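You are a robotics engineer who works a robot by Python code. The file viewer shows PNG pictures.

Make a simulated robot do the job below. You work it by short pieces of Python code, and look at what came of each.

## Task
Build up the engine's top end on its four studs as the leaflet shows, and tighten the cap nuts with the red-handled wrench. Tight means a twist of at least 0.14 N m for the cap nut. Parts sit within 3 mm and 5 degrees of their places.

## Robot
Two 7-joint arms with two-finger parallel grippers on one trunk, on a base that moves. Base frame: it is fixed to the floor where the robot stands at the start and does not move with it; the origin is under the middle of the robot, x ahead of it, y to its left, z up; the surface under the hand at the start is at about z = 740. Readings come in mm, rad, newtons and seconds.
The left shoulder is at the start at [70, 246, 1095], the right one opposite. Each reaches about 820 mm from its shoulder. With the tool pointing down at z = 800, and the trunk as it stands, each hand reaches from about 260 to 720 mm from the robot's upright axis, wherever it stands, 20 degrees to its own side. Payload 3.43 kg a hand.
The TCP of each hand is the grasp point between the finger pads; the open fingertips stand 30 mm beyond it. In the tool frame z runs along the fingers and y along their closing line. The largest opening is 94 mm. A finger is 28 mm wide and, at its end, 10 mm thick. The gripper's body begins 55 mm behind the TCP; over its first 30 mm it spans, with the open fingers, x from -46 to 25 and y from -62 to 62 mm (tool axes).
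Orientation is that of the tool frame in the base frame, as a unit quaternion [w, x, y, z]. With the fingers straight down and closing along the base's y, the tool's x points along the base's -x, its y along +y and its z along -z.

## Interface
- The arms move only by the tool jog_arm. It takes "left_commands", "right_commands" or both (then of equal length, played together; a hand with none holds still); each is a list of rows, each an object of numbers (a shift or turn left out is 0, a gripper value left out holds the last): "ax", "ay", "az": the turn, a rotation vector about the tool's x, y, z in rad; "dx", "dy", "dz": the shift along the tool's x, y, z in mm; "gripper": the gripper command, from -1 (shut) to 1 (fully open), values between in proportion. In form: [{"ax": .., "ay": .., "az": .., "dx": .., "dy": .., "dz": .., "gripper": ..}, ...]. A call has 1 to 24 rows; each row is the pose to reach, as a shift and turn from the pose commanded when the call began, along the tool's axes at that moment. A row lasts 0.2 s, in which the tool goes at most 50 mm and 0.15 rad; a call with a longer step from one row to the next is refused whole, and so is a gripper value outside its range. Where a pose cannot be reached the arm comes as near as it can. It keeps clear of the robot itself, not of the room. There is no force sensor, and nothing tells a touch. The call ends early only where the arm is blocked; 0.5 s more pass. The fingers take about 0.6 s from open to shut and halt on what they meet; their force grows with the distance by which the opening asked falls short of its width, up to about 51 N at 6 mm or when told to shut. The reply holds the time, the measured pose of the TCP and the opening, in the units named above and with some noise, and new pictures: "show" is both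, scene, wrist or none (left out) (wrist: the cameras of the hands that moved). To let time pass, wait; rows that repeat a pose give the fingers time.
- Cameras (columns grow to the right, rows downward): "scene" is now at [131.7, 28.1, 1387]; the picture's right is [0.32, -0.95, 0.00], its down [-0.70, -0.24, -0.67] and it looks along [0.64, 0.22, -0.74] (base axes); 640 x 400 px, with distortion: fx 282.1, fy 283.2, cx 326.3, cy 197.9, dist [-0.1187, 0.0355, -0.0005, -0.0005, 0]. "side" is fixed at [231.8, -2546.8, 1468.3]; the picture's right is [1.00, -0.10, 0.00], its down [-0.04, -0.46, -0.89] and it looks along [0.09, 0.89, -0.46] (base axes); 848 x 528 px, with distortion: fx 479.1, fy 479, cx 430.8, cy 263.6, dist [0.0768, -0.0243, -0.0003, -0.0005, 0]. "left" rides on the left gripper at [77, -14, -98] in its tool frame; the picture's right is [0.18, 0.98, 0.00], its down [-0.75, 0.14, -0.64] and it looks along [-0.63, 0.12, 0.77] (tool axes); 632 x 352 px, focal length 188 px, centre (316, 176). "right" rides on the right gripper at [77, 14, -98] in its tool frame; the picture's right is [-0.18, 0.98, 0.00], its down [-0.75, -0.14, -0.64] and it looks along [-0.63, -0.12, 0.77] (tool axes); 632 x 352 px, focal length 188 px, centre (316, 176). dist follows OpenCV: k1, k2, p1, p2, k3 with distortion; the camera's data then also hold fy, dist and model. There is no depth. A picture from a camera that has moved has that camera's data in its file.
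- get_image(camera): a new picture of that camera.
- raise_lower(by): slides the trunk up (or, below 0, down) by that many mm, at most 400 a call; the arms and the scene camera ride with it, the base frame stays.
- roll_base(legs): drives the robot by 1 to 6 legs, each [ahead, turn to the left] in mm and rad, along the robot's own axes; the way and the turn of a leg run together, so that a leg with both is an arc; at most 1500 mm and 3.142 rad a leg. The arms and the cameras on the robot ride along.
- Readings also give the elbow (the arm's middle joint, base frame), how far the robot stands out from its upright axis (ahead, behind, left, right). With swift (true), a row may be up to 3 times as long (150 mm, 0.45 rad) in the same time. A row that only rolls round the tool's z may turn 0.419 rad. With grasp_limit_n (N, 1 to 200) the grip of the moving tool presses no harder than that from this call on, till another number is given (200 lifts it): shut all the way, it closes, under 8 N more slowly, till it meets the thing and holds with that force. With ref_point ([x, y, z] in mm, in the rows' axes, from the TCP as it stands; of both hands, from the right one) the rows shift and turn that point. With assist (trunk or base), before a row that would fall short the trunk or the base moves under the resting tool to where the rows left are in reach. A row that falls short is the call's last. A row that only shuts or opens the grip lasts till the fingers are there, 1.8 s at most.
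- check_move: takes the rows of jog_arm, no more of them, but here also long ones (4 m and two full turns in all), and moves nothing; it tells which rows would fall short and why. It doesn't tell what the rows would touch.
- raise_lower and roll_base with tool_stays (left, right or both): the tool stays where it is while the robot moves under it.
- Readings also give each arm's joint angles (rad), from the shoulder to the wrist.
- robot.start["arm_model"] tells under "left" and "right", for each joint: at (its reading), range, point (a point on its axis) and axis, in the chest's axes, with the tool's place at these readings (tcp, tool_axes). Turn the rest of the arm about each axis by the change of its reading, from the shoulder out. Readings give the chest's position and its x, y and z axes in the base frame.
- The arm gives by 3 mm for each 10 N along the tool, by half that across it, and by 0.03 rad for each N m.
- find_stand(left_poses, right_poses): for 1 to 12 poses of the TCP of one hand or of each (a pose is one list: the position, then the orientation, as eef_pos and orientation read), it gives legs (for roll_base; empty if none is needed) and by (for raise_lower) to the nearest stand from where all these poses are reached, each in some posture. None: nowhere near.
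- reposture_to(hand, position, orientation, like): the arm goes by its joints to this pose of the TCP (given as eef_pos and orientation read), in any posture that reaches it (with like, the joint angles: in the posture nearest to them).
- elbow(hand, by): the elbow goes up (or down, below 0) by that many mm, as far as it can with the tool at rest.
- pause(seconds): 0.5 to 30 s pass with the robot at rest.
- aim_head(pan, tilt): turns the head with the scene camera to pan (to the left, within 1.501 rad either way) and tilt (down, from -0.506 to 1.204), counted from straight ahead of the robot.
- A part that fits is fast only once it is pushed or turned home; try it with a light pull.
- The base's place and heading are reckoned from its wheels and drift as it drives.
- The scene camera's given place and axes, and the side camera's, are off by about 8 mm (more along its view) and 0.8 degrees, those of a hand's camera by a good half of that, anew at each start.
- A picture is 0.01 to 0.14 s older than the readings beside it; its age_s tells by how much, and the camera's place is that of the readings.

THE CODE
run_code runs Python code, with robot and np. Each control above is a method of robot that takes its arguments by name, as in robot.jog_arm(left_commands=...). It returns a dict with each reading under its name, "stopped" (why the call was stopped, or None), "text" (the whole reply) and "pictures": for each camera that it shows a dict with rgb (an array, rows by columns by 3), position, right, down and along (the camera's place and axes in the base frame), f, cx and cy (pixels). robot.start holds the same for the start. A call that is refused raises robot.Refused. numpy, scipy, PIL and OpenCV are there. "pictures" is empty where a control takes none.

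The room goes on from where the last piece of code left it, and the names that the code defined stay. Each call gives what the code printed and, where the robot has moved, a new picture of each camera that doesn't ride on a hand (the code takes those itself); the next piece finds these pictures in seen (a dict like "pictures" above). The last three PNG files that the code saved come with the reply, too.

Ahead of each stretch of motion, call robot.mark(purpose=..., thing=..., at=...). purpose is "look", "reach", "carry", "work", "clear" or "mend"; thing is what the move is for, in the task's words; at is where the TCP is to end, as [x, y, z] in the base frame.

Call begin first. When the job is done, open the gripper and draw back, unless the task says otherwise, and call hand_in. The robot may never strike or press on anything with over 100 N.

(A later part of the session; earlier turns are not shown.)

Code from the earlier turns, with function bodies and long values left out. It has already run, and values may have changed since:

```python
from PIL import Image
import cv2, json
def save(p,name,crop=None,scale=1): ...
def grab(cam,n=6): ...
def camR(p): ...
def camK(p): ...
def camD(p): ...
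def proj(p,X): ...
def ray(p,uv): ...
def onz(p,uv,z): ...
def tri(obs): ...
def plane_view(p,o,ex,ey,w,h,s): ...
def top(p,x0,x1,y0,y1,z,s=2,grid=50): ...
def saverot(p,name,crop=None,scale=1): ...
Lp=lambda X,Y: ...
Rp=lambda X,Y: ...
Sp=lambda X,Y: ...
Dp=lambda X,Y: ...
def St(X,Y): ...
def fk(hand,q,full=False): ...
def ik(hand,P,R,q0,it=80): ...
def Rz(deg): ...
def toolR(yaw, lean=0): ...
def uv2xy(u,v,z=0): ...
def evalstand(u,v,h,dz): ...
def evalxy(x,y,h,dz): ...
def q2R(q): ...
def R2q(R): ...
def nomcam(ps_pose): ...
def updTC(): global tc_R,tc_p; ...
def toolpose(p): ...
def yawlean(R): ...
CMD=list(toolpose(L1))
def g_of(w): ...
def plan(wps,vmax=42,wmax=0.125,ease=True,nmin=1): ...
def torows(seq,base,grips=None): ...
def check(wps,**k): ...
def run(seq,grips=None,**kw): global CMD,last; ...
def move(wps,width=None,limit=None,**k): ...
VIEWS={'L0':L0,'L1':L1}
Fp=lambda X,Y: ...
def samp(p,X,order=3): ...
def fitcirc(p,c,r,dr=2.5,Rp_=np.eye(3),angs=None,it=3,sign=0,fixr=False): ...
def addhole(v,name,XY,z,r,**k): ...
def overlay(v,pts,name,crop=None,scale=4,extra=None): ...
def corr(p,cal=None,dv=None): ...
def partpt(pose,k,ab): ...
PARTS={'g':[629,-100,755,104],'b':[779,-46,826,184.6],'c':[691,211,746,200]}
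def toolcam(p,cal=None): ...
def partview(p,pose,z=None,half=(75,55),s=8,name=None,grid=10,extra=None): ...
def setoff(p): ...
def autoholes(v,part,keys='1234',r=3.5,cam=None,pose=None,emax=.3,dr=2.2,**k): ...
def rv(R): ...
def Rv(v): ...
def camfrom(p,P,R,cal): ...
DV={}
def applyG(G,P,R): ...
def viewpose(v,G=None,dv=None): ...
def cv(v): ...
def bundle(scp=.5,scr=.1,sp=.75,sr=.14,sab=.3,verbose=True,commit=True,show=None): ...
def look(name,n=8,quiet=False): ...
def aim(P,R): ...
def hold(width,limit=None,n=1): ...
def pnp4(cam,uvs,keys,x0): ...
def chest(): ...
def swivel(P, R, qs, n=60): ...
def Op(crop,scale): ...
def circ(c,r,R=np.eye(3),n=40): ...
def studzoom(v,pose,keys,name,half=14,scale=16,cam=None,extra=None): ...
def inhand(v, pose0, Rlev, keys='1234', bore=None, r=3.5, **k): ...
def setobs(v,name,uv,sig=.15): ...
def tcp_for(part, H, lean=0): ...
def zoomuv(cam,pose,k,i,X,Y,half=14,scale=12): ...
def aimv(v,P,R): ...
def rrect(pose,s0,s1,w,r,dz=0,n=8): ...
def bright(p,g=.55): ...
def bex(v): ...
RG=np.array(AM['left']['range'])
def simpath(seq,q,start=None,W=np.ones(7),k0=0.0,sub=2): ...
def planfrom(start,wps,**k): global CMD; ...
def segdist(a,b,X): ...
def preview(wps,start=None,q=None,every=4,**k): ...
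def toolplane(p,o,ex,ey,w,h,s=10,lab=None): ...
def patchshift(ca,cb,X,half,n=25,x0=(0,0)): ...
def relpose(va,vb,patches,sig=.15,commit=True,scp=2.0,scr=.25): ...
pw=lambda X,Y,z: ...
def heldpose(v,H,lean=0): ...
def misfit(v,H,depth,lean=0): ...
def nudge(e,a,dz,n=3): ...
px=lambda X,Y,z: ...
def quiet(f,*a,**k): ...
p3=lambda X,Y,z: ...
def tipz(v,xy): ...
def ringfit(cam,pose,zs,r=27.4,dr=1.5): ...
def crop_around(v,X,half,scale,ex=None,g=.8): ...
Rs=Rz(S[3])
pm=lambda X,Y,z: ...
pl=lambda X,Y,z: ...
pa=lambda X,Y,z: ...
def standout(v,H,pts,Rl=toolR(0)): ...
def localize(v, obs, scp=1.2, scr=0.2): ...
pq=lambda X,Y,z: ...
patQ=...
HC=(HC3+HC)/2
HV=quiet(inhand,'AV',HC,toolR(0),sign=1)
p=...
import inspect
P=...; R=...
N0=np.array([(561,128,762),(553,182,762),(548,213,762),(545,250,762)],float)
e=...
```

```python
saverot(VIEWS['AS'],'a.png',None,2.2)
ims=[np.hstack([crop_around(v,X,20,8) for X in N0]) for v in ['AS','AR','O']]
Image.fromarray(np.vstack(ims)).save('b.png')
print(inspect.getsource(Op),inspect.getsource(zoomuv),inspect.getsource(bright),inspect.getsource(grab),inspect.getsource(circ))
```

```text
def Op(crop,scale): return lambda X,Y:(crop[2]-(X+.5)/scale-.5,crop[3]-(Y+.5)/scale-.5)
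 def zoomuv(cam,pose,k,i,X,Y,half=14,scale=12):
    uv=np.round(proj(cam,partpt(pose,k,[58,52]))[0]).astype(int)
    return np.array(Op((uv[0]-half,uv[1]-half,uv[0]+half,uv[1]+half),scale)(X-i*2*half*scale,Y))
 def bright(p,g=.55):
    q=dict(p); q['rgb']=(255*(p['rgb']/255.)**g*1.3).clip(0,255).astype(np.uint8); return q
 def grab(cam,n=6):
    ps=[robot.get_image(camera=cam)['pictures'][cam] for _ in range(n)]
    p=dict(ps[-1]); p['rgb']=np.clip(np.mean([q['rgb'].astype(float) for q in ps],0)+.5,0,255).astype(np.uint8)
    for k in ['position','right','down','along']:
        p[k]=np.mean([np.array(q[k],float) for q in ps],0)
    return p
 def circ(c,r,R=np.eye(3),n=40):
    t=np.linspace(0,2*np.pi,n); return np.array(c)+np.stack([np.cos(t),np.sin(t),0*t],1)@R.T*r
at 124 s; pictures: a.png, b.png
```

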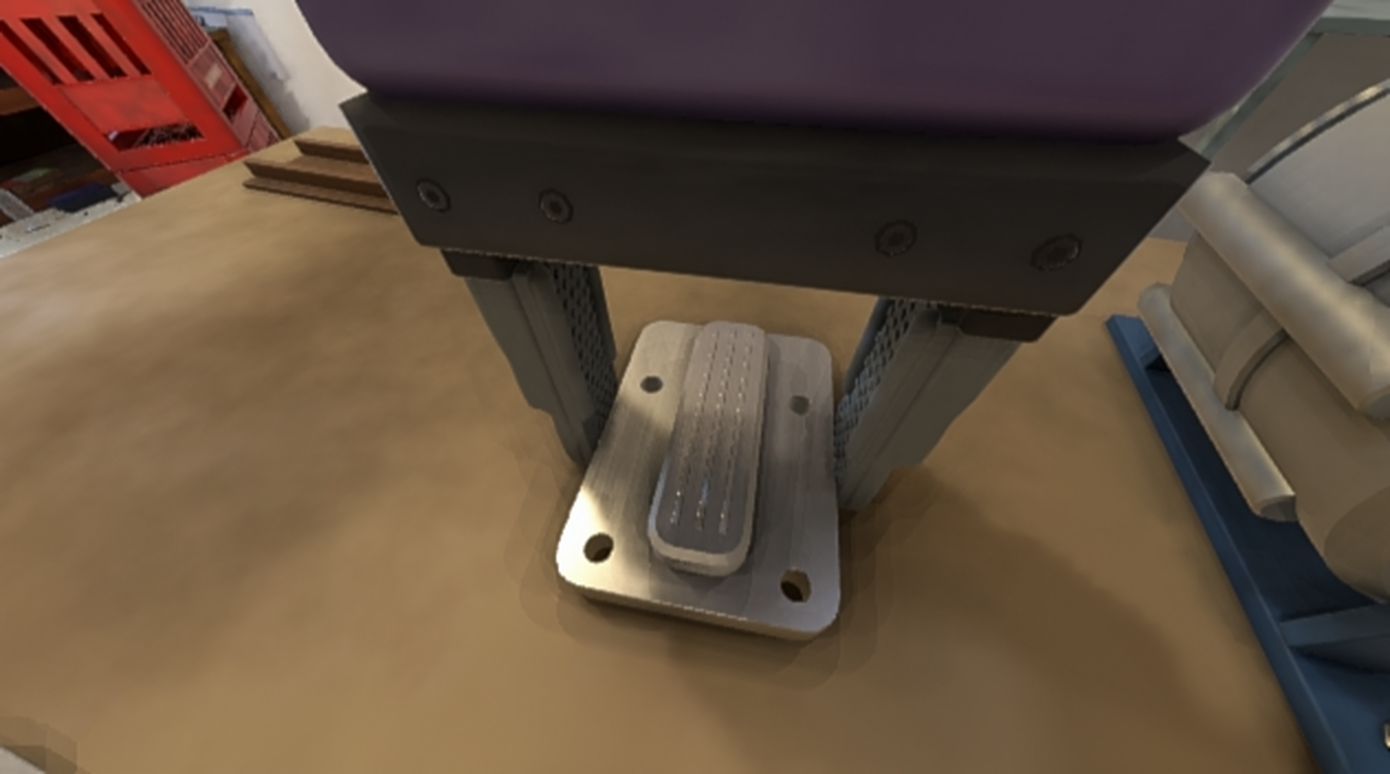

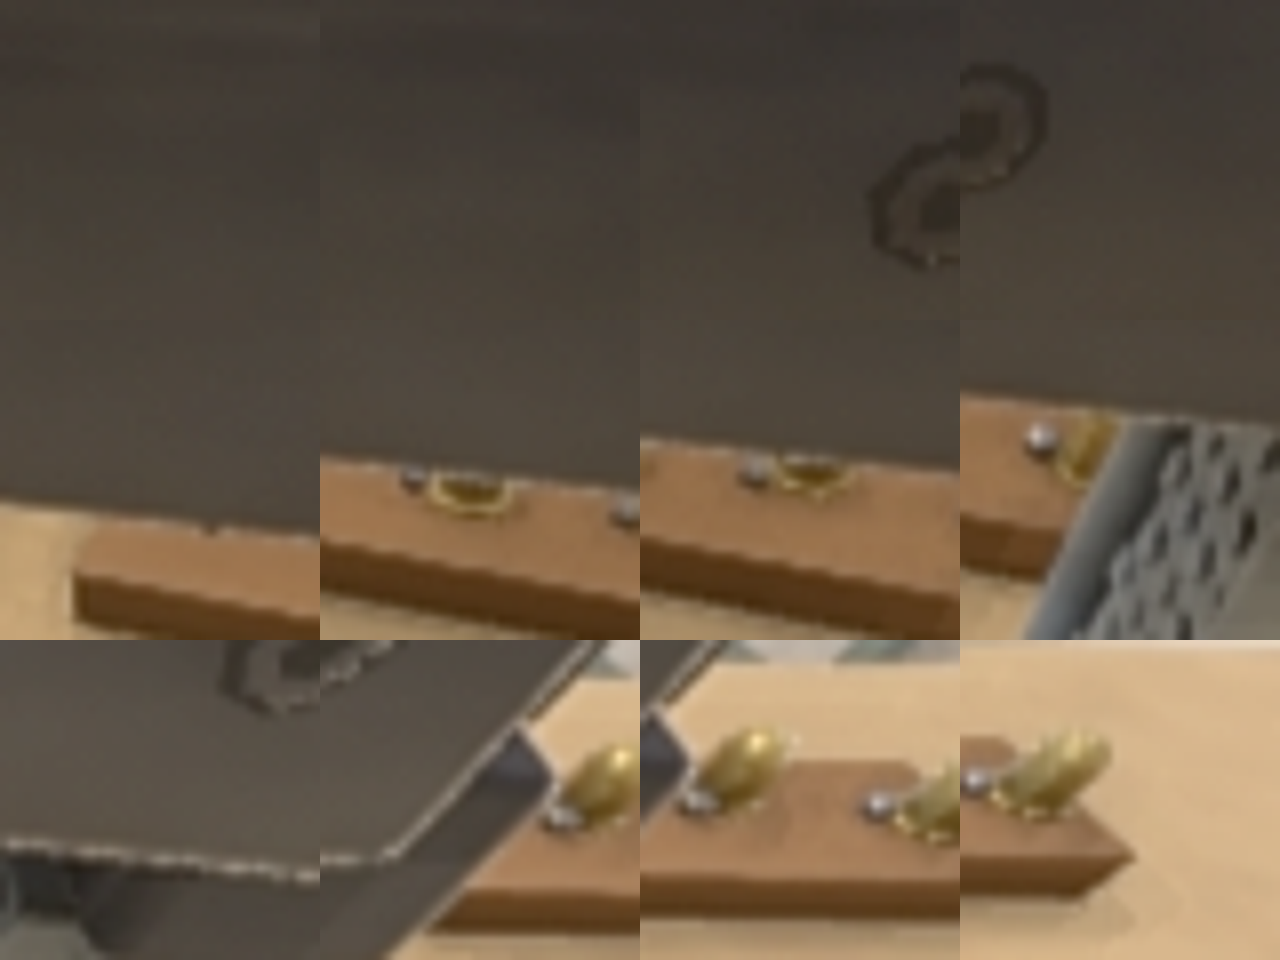

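```python
ims=[np.hstack([crop_around(v,X,14,11) for X in N0]) for v in ['Q','Z7','J','G']]
Image.fromarray(np.vstack(ims)).save('b.png')
ps=grab('scene',8); SC_N=ps
uv=proj(ps,N0); print(uv)
Image.fromarray(ps['rgb']).resize((1280,800),Image.LANCZOS).save('a.png')
```

```text
[[260.39 321.38]
 [238.4  323.38]
 [225.77 324.62]
 [211.06 324.85]]
at 124 s; pictures: b.png, a.png
```

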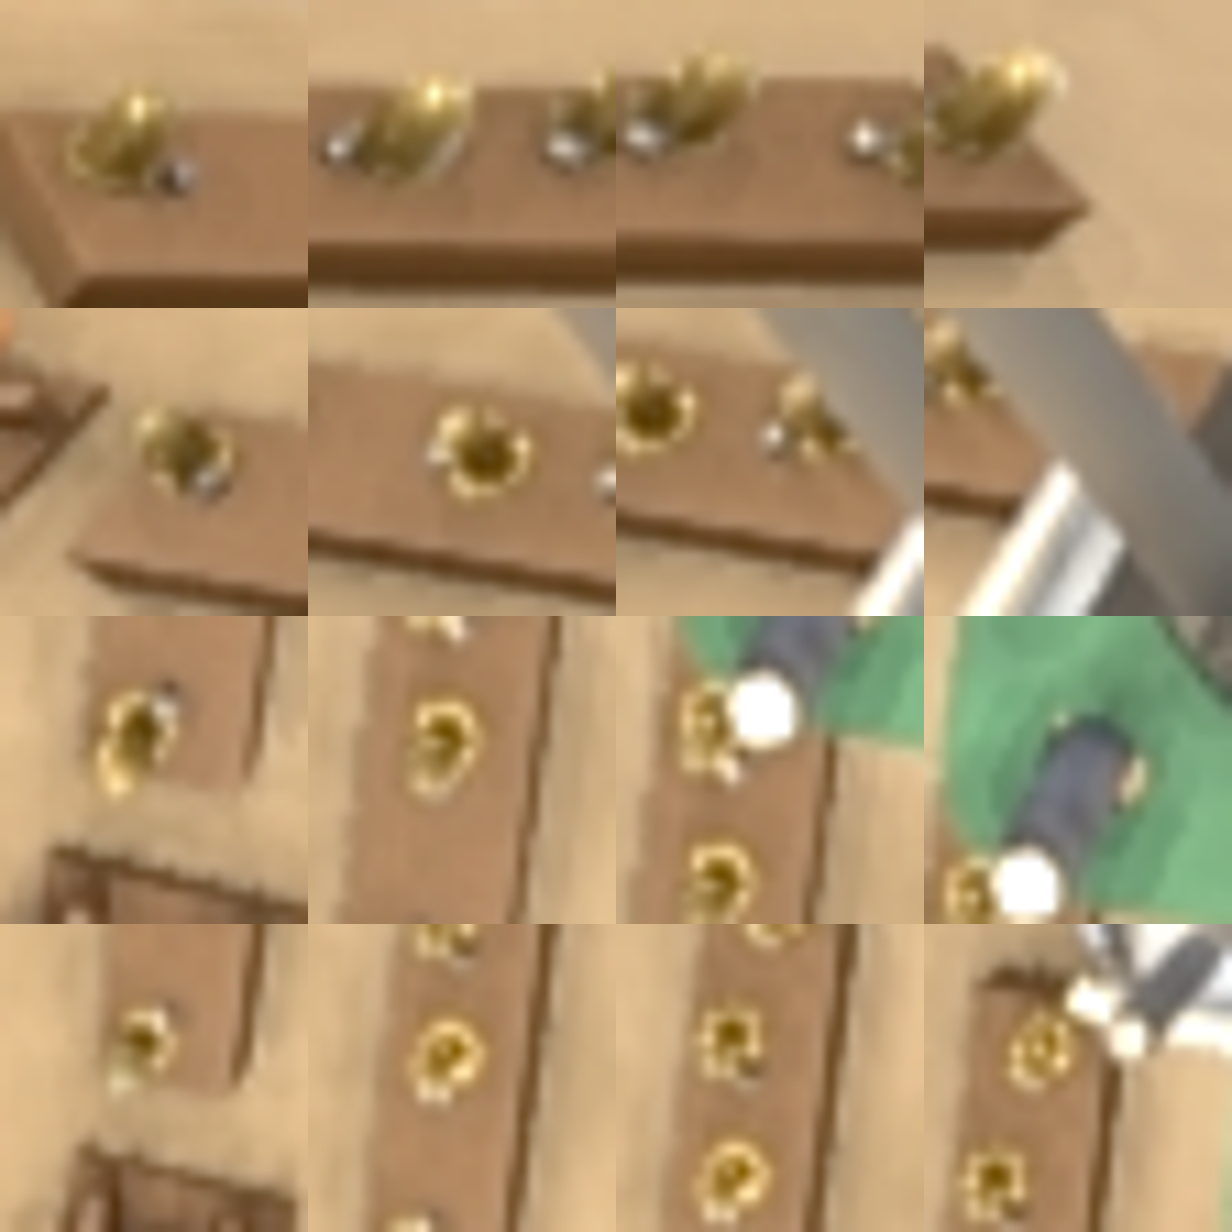

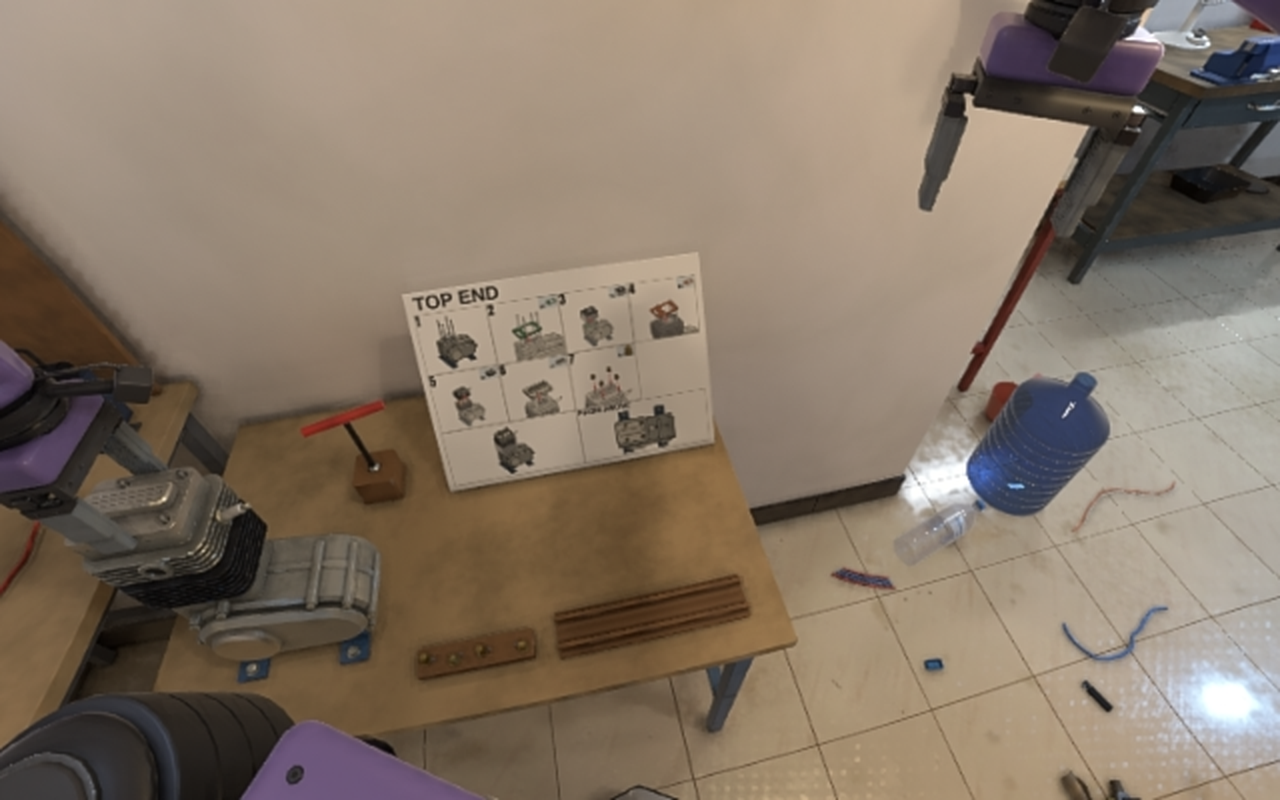

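```python
def cuv(v,X,half,scale,x,y):
    uv=np.round(proj(cv(v),X)[0]).astype(int); crop=(uv[0]-half,uv[1]-half,uv[0]+half,uv[1]+half)
    return np.array(Op(crop,scale)(x%(2*half*scale),y%(2*half*scale)))
c=lambda v,i,x,y:(cv(v),cuv(v,N0[i],14,11,x,y))
print('bead0',tri([c('Q',0,175,175),c('Z7',0,208,482),c('J',0,168,700)]))
print('bead1',tri([c('Q',1,340,148),c('Z7',1,437,455)]))
print('bead2',tri([c('Q',2,645,135),c('Z7',2,773,437),c('J',2,730,768)]))
print('top0',tri([c('Q',0,135,105),c('Z7',0,158,428),c('J',0,118,778)]))
print('top1',tri([c('Q',1,438,98),c('Z7',1,460,422),c('J',1,430,778)]))
print('top2',tri([c('Q',2,720,75),c('Z7',2,800,392),c('G',2,728,1070)]))
print('top3',tri([c('Q',3,1030,72),c('Z7',3,945,345),c('G',3,1030,1070)]))
# leaflet step 7 from the closest view
for v in ['A','B','C','D','E','L1']:
    P,R=viewpose(v); print(v,P.round(),R[:,2].round(2))
saverot(VIEWS['A'],'a.png',None,2.2)
```

```text
bead0 (array([558.85, 135.94, 754.89]), [array([-0.3, -0.8]), array([0.3, 0.2]), array([0.5, 0. ])])
bead1 (array([550.34, 170.07, 755.03]), [array([-0.1, -0.5]), array([-0. ,  0.4])])
bead2 (array([541.71, 203.81, 755.56]), [array([-0.1, -0.6]), array([0.3, 0.5]), array([0. , 0.3])])
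top0 (array([555.85, 125.89, 764.31]), [array([-0.2, -0.9]), array([0.6, 0.7]), array([0.2, 0.5])])
top1 (array([547.77, 178.73, 765.21]), [array([-0.4, -0.6]), array([ 0.7, -0.2]), array([0.7, 0.3])])
top2 (array([537.24, 209.8 , 764.69]), [array([-0.4, -1. ]), array([ 1. , -0.3]), array([1. , 0.4])])
top3 (array([540.79, 239.64, 774.45]), [array([-1.5,  1.3]), array([-6.6, -3.1]), array([ 1.2, -5.1])])
A [ 747.   70. 1001.] [-0.  0. -1.]
B [658. -36. 884.] [-0.15 -0.27 -0.95]
C [616. -50. 817.] [ 0.15 -0.6  -0.79]
D [609. -50. 780.] [ 0.15 -0.65 -0.75]
E [609. -50. 778.] [ 0.15 -0.65 -0.75]
L1 [ 753.  216. 1178.] [ 0.  0. -1.]
at 124 s; pictures: a.png
```

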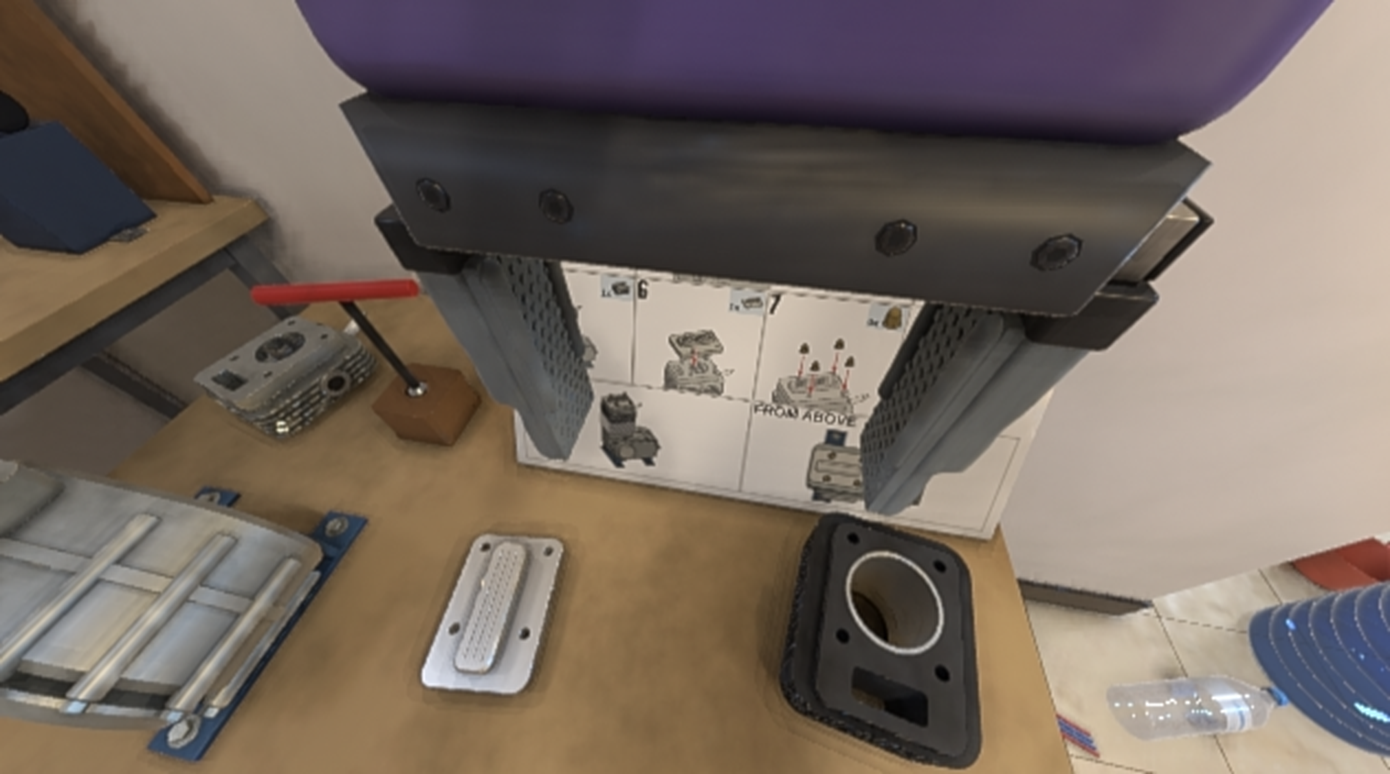

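```python
saverot(VIEWS['A'],'a.png',(215,190,250,220),24)
N=np.array([(556,126.5),(548,179),(537.5,210),(535,246)])
P0=CMD[0].copy(); R0=CMD[1].copy()
for yaw in (104,164,194):
  for i in (0,3):
    print('yaw',yaw,'nut',i)
    e,q=preview([(P0+[0,0,55],R0),(np.array([570,330,1090]),toolR((104+yaw)/2)),(np.r_[N[i],900],toolR(yaw)),(np.r_[N[i],785],toolR(yaw))],every=40)
    e2,q2=preview([(np.r_[N[i],900],toolR(yaw)),(np.array([570,330,1080]),toolR(yaw+70)),(np.array([564,427,1075]),toolR(284))],start=e,q=q,every=40)
print(RG)
```

```text
yaw 104 nut 0
rows 17 min arm-axis to studs 115 min margin 0.00 max err 38.2 max dq 0.23
    16 [556. 126. 785.] [ 1.66  1.21  0.71  2.34  0.67  1.19 -0.07] [ 534.  403. 1165.] 115
rows 29 min arm-axis to studs 120 min margin 0.00 max err 37.7 max dq 0.17
    28 [ 564.  427. 1075.] [1.85 2.28 1.71 2.19 0.58 2.58 0.97] [ 257.  462. 1134.] 208
yaw 104 nut 3
rows 15 min arm-axis to studs 133 min margin 0.00 max err 45.6 max dq 0.19
    14 [535. 246. 785.] [ 2.09  2.19  0.39  2.39  0.33  1.59 -1.02] [ 291.  455. 1074.] 150
rows 29 min arm-axis to studs 133 min margin 0.00 max err 47.7 max dq 0.19
    28 [ 564.  427. 1075.] [1.85 2.28 1.71 2.19 0.58 2.58 0.98] [ 256.  462. 1135.] 208
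yaw 164 nut 0
rows 17 min arm-axis to studs 130 min margin 0.00 max err 36.9 max dq 0.33
    16 [556. 126. 785.] [1.78 1.15 0.58 2.34 0.71 1.12 1.04] [ 545.  392. 1181.] 130
rows 21 min arm-axis to studs 134 min margin 0.00 max err 36.5 max dq 0.21
    20 [ 564.  427. 1075.] [1.84 2.28 1.72 2.19 0.6  2.56 0.99] [ 256.  462. 1137.] 209
yaw 164 nut 3
rows 16 min arm-axis to studs 134 min margin 0.00 max err 43.6 max dq 0.24
    15 [535. 246. 785.] [ 2.15  2.29  0.36  2.39  0.26  1.68 -0.08] [ 274.  442. 1053.] 157
rows 21 min arm-axis to studs 133 min margin 0.00 max err 47.6 max dq 0.18
    20 [ 564.  427. 1075.] [1.83 2.28 1.72 2.19 0.61 2.56 0.99] [ 255.  462. 1138.] 209
yaw 194 nut 0
rows 19 min arm-axis to studs 135 min margin 0.00 max err 36.1 max dq 0.38
    18 [556. 126. 785.] [1.82 1.12 0.54 2.34 0.72 1.1  1.59] [ 549.  388. 1186.] 135
rows 17 min arm-axis to studs 137 min margin 0.00 max err 35.5 max dq 0.21
    16 [ 564.  427. 1075.] [1.83 2.28 1.72 2.19 0.61 2.56 1.  ] [ 255.  462. 1138.] 209
yaw 194 nut 3
rows 18 min arm-axis to studs 133 min margin 0.00 max err 43.9 max dq 0.22
    17 [535. 246. 785.] [2.17 2.32 0.36 2.39 0.23 1.7  0.41] [ 268.  437. 1047.] 159
rows 17 min arm-axis to studs 133 min margin 0.00 max err 47.9 max dq 0.18
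    16 [ 564.  427. 1075.] [1.83 2.28 1.72 2.19 0.62 2.55 1.  ] [ 255.  462. 1139.] 210
[[-1.15  2.97]
 [-0.4   2.57]
 [-2.57  2.57]
 [ 0.03  2.51]
 [-2.86  2.86]
 [-2.86  2.86]
 [-3.    3.  ]]
at 124 s; pictures: a.png
```

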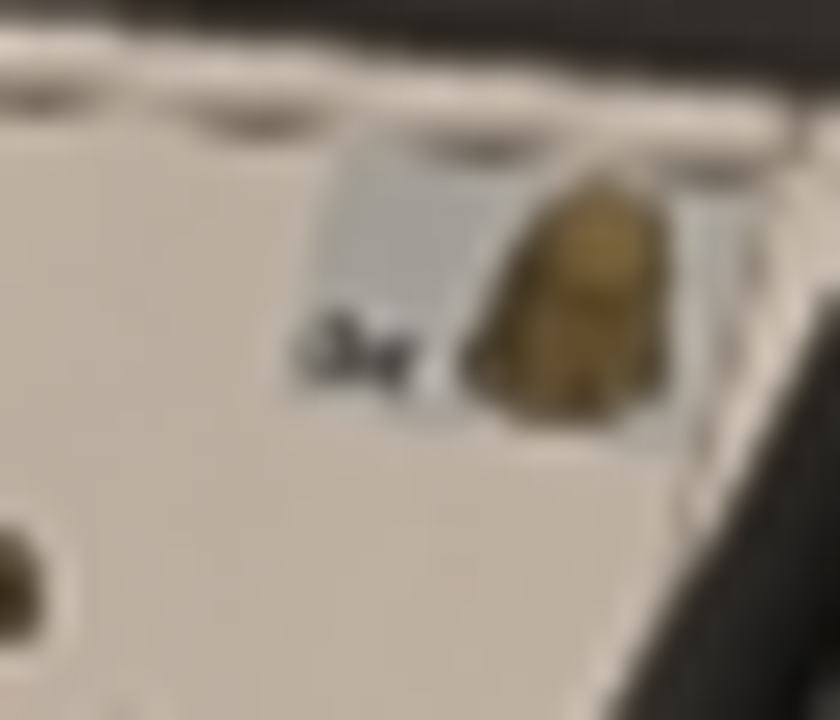

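```python
for i in (0,3):
    e,q=preview([(P0+[0,0,45],R0),(np.array([625,385,1090]),toolR(104)),(np.array([650,260,1000]),toolR(104)),(np.r_[N[i]+[35,0],880],toolR(104)),(np.r_[N[i],825],toolR(104)),(np.r_[N[i],785],toolR(104))],every=1)
```

```text
rows 16 min arm-axis to studs 112 min margin 0.07 max err 0.0 max dq 0.21
    0 [ 578.  473. 1074.] [ 1.79  2.24  1.73  2.02  0.62  2.49 -2.24] [ 263.  466. 1148.] 204
    1 [ 581.  469. 1090.] [ 1.75  2.22  1.79  2.01  0.62  2.53 -2.25] [ 269.  468. 1156.] 216
    2 [ 603.  432. 1090.] [ 1.79  2.13  1.76  2.06  0.62  2.55 -2.12] [ 294.  473. 1154.] 207
    3 [ 624.  388. 1090.] [ 1.84  2.03  1.7   2.1   0.64  2.55 -1.97] [ 326.  476. 1153.] 198
    4 [ 634.  355. 1082.] [ 1.9   1.97  1.61  2.15  0.66  2.51 -1.83] [ 345.  476. 1151.] 188
    5 [ 642.  323. 1058.] [ 1.98  1.92  1.46  2.19  0.71  2.4  -1.65] [ 361.  475. 1145.] 171
    6 [ 648.  291. 1029.] [ 2.04  1.88  1.31  2.24  0.76  2.26 -1.46] [ 376.  473. 1143.] 153
    7 [ 650.  261. 1001.] [ 2.06  1.82  1.18  2.27  0.81  2.11 -1.28] [ 392.  471. 1146.] 142
    8 [646. 227. 977.] [ 2.07  1.74  1.07  2.31  0.85  1.98 -1.09] [ 412.  467. 1153.] 136
    9 [636. 190. 953.] [ 2.06  1.64  0.98  2.35  0.9   1.83 -0.88] [ 437.  460. 1165.] 135
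    10 [621. 157. 929.] [ 2.01  1.51  0.92  2.38  0.92  1.69 -0.67] [ 466.  448. 1178.] 139
    11 [604. 133. 903.] [ 1.94  1.41  0.88  2.4   0.91  1.56 -0.49] [ 490.  435. 1184.] 140
    12 [587. 126. 874.] [ 1.87  1.37  0.84  2.42  0.85  1.47 -0.37] [ 500.  429. 1181.] 134
    13 [561. 126. 841.] [ 1.78  1.34  0.78  2.44  0.73  1.38 -0.24] [ 505.  425. 1174.] 124
    14 [556. 126. 804.] [ 1.67  1.27  0.76  2.38  0.68  1.26 -0.14] [ 522.  412. 1166.] 115
    15 [556. 126. 785.] [ 1.62  1.22  0.75  2.34  0.66  1.21 -0.09] [ 531.  405. 1161.] 112
rows 15 min arm-axis to studs 125 min margin 0.01 max err 0.0 max dq 0.20
    0 [ 578.  473. 1074.] [ 1.79  2.24  1.73  2.02  0.62  2.49 -2.24] [ 263.  466. 1148.] 204
    1 [ 581.  469. 1090.] [ 1.75  2.22  1.79  2.01  0.62  2.53 -2.25] [ 269.  468. 1156.] 216
    2 [ 602.  433. 1090.] [ 1.79  2.13  1.76  2.05  0.62  2.55 -2.13] [ 293.  473. 1154.] 207
    3 [ 624.  389. 1090.] [ 1.84  2.03  1.7   2.1   0.64  2.55 -1.97] [ 325.  476. 1153.] 198
    4 [ 633.  353. 1083.] [ 1.9   1.96  1.62  2.15  0.67  2.51 -1.82] [ 346.  476. 1151.] 188
    5 [ 642.  314. 1061.] [ 1.99  1.9   1.46  2.21  0.72  2.41 -1.62] [ 366.  475. 1147.] 172
    6 [ 647.  280. 1032.] [ 2.04  1.85  1.3   2.25  0.78  2.26 -1.42] [ 383.  473. 1146.] 156
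    7 [ 650.  261. 1003.] [ 2.05  1.82  1.19  2.27  0.82  2.12 -1.28] [ 392.  471. 1147.] 143
    8 [641. 254. 973.] [ 2.03  1.84  1.11  2.31  0.81  2.01 -1.2 ] [ 386.  472. 1143.] 132
    9 [618. 250. 941.] [ 1.99  1.9   1.03  2.38  0.76  1.92 -1.13] [ 367.  473. 1134.] 125
    10 [590. 247. 906.] [ 1.94  1.98  0.95  2.45  0.69  1.82 -1.07] [ 343.  473. 1127.] 125
    11 [565. 246. 873.] [ 1.89  2.04  0.85  2.49  0.61  1.71 -1.01] [ 324.  472. 1124.] 129
    12 [539. 246. 840.] [ 1.84  2.08  0.73  2.51  0.52  1.6  -0.95] [ 307.  471. 1122.] 140
    13 [535. 246. 803.] [ 1.87  2.04  0.58  2.43  0.48  1.47 -0.87] [ 319.  471. 1119.] 138
    14 [535. 246. 785.] [ 1.91  2.    0.49  2.39  0.47  1.41 -0.82] [ 329.  471. 1116.] 135
at 124 s; pictures: none, as the robot has not moved
```

```python
S=PARTS['s']; ST={k:partpt(S,k,[58,52]) for k in '1234'}
for k in '13':
    e,q=preview([(np.r_[ST[k][:2],1100],toolR(150)),(np.r_[ST[k][:2],1215],toolR(284))],every=40)
print(check([(P0+[0,0,45],R0),(np.r_[ST['3'][:2],1215],toolR(104))]))
print(check([(P0+[0,0,45],R0),(np.r_[ST['2'][:2],1215],toolR(104))]))
```

```text
rows 27 min arm-axis to studs 183 min margin 0.07 max err 0.0 max dq 0.12
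    26 [ 615.  439. 1215.] [1.1  2.1  2.49 1.79 0.82 2.66 0.88] [ 315.  465. 1257.] 308
rows 27 min arm-axis to studs 185 min margin 0.20 max err 0.0 max dq 0.12
    26 [ 550.  483. 1215.] [1.22 2.32 2.35 1.82 0.87 2.64 0.7 ] [ 250.  451. 1259.] 337
every row is in reach
every row is in reach
at 124 s; pictures: scene, side
```

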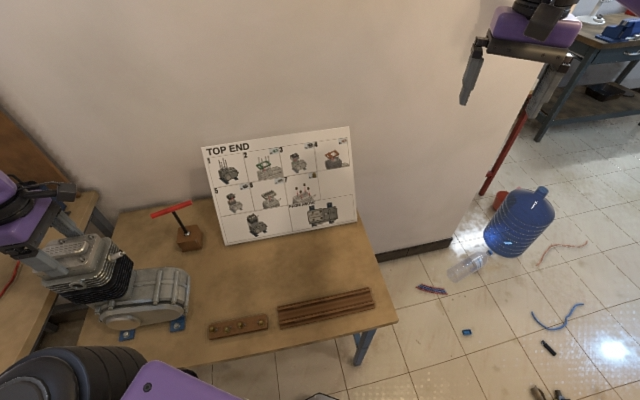

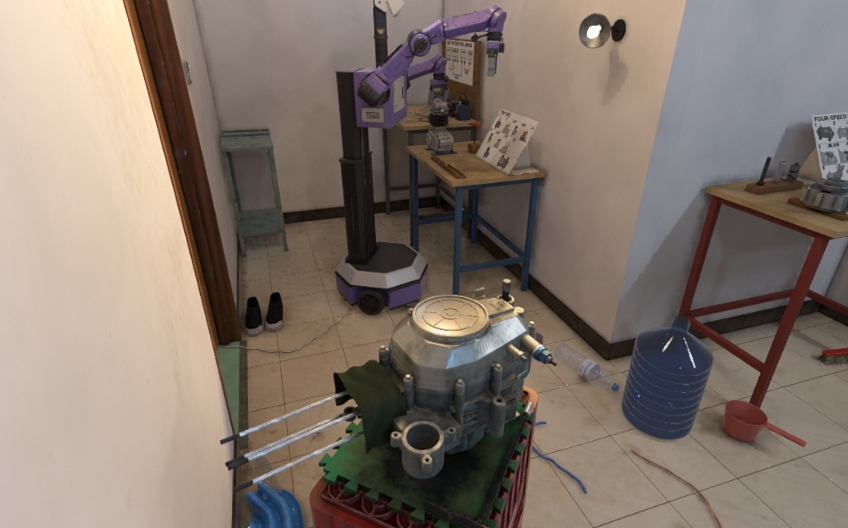

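```python
P=CMD[0].copy();R=CMD[1].copy()
robot.mark(purpose='clear',thing='cover',at=(P+[0,0,48]).tolist())
run([(P+[0,0,dz],R) for dz in (3,4,12,34,48)],[g_of(86)]*5)
look('AX'); saverot(VIEWS['AX'],'a.png',None,2.2)
studzoom('AX',S,'1234','b.png',16,11)
```

```text
AX t 125.2 TCP [ 580.97  473.26 1093.04] yaw/lean/roll [103.25   0.01  -0.04] | meas-cmd [ 2.65  0.19 -0.28] [ 0.06  0.01 -0.31] | read-cam [-1.37 -0.76 -0.34] w 86.4
   q [1.724, 2.224, 1.819, 1.998, 0.627, 2.538, -2.274] elbow [265.4, 464.8, 1160.7] chest [200.1, -28.1, 1176.4] base [202.7, -30.2, -0.3]
at 125 s; pictures: scene, side, a.png, b.png
```

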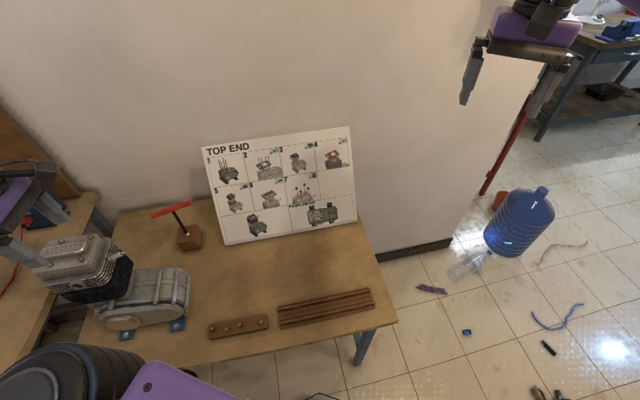

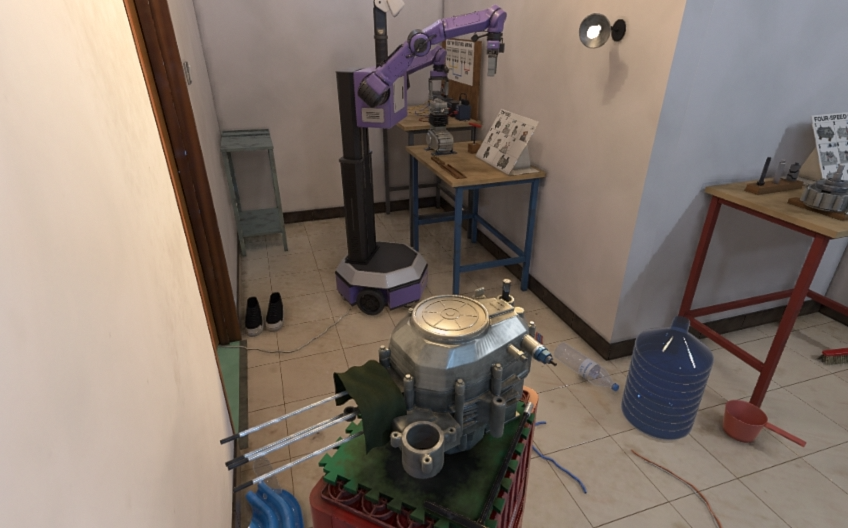

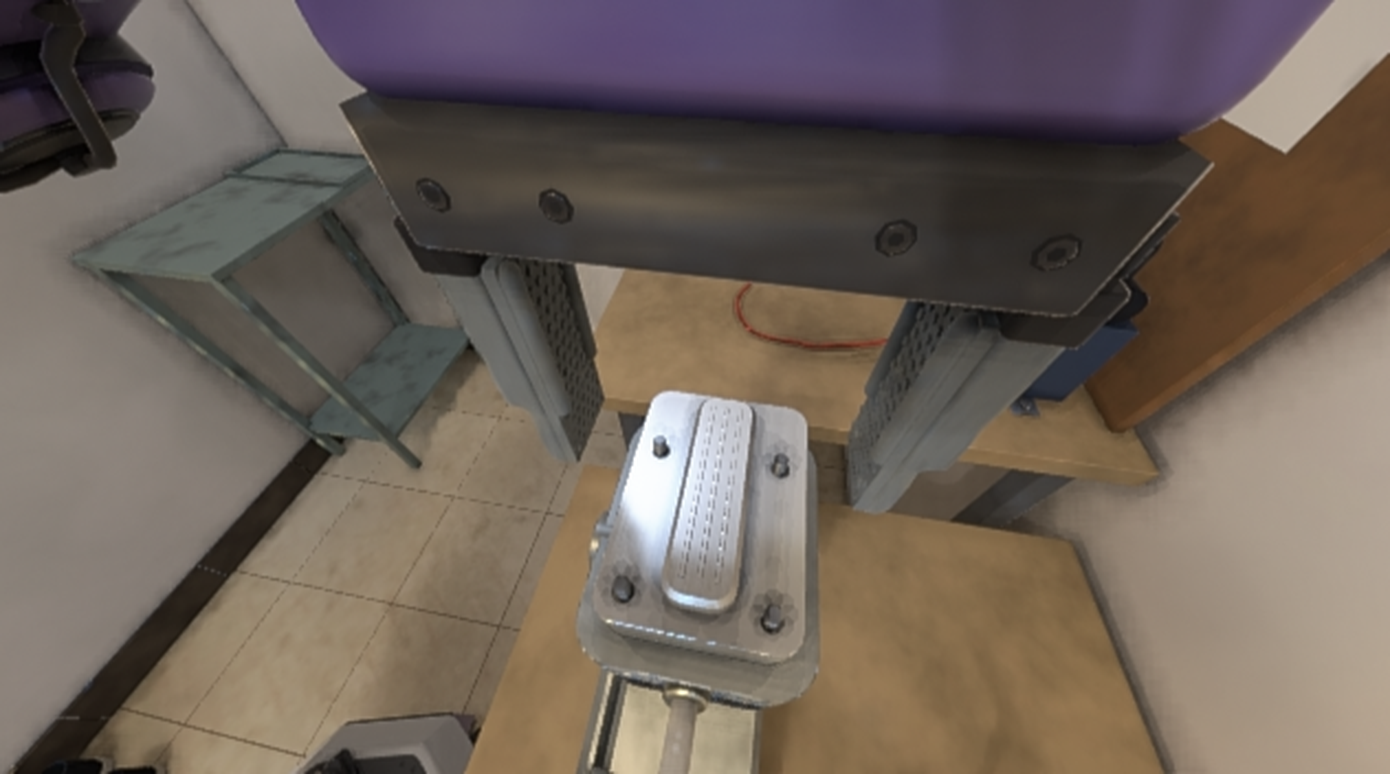

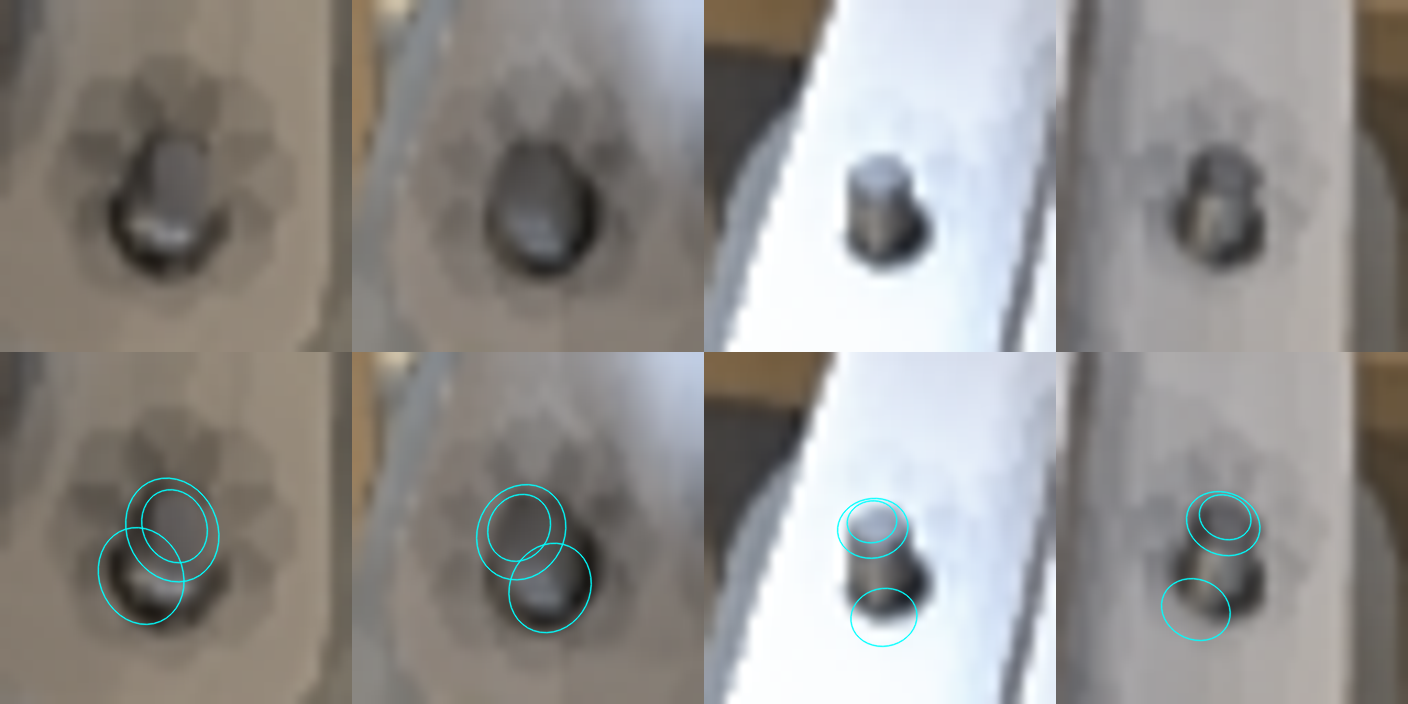

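```python
Pa,Ra=aim(np.r_[N[0],822],toolR(104))
robot.mark(purpose='reach',thing='first cap nut',at=[556,126,785])
wps=[(np.array([622,388,1092]),Ra),(np.array([648,260,1005]),Ra),(Pa+[35,0,60],Ra),(Pa,Ra)]
move(wps,width=36)
look('BA'); saverot(VIEWS['BA'],'a.png',None,2.2)
Image.fromarray(np.hstack([crop_around('BA',np.r_[N[i],758],22,8) for i in range(4)])).save('b.png')
```

```text
BA t 128.5 TCP [555.88 129.17 822.91] yaw/lean/roll [103.81   0.05   0.02] | meas-cmd [1.09 2.19 0.56] [ 0.01  0.06 -0.21] | read-cam [ 0.02 -1.27  1.89] w 36.1
   q [1.759, 1.333, 0.745, 2.44, 0.702, 1.342, -0.208] elbow [509.8, 424.8, 1165.8] chest [201.4, -30.2, 1172.8] base [202.7, -30.2, -0.3]
at 128 s; pictures: scene, side, a.png, b.png
```

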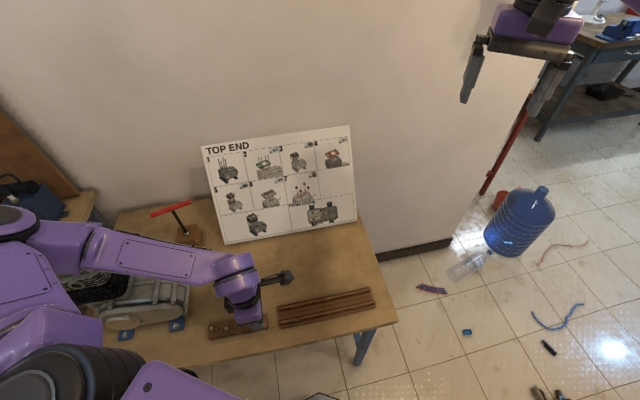

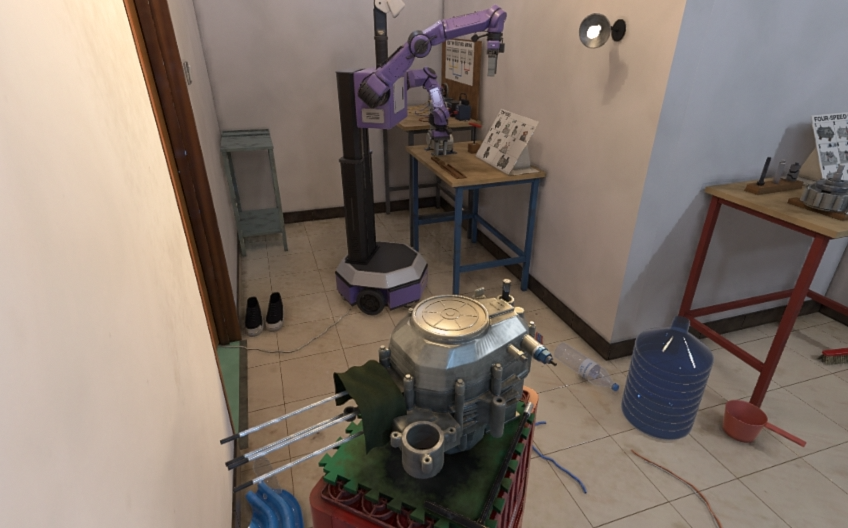

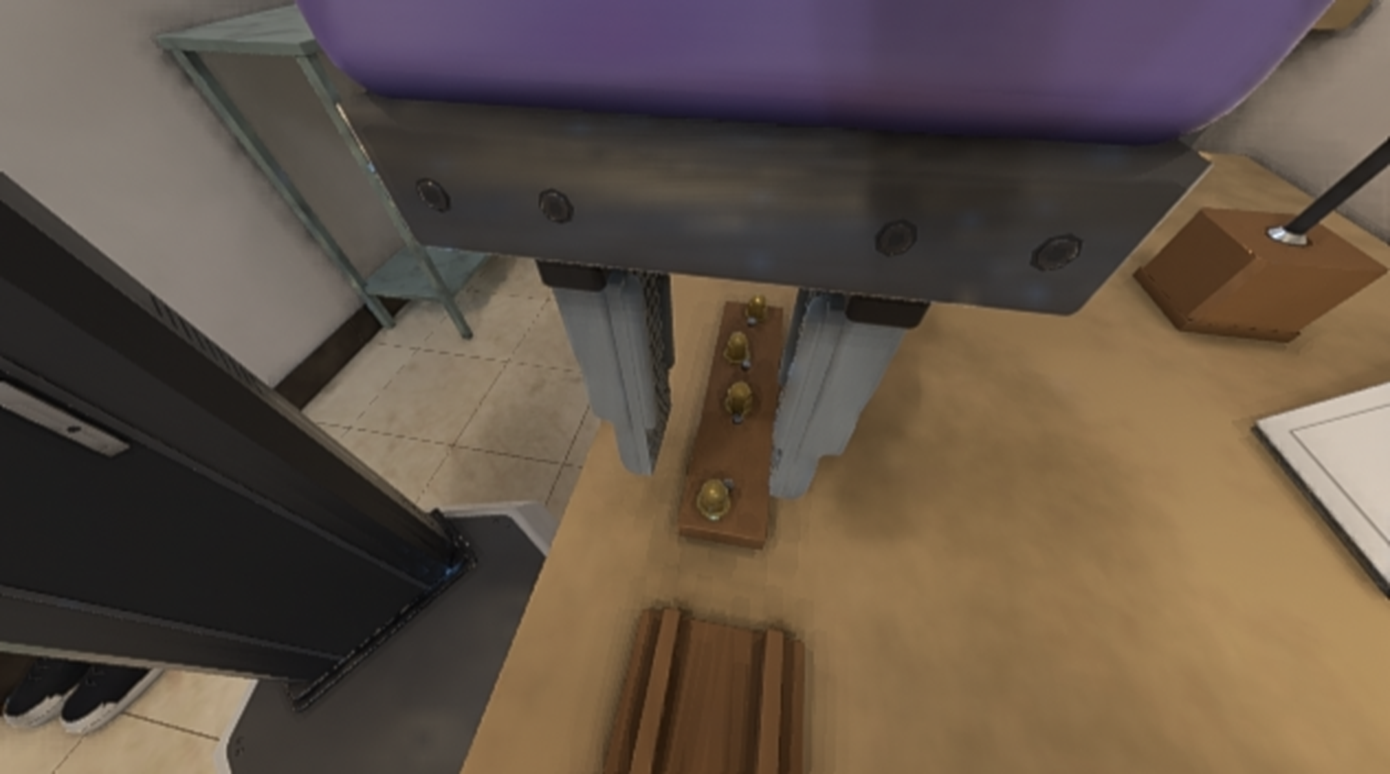

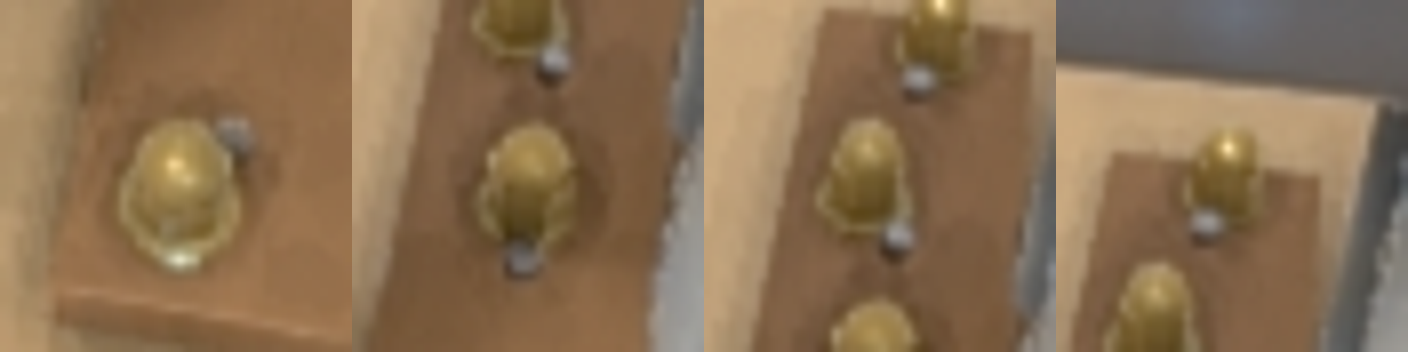

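```python
look('BA',32,True)
def sharp(im,a=1.2,s=1.0):
    f=im.astype(float); return np.clip(f+a*(f-cv2.GaussianBlur(f,(0,0),s)),0,255).astype(np.uint8)
def zoom(v,X,half=12,scale=24,ex=None,g=.8,a=.8,gain=1.0,cam=None):
    cam=cam or cv(v); uv=np.round(proj(cam,X)[0]).astype(int); crop=(uv[0]-half,uv[1]-half,uv[0]+half,uv[1]+half)
    p=dict(VIEWS[v]); p['rgb']=sharp((255*(p['rgb']/255.)**g*gain).clip(0,255).astype(np.uint8),a)
    return overlay(p,[],None,crop,scale,[proj(cam,e) for e in ex] if ex else None)
ims=[zoom('BA',np.r_[N[i],758],14,22,gain=1.3) for i in range(4)]
Image.fromarray(np.vstack([np.hstack(ims[:2]),np.hstack(ims[2:])])).save('b.png')
```

```text
at 128 s; pictures: b.png
```

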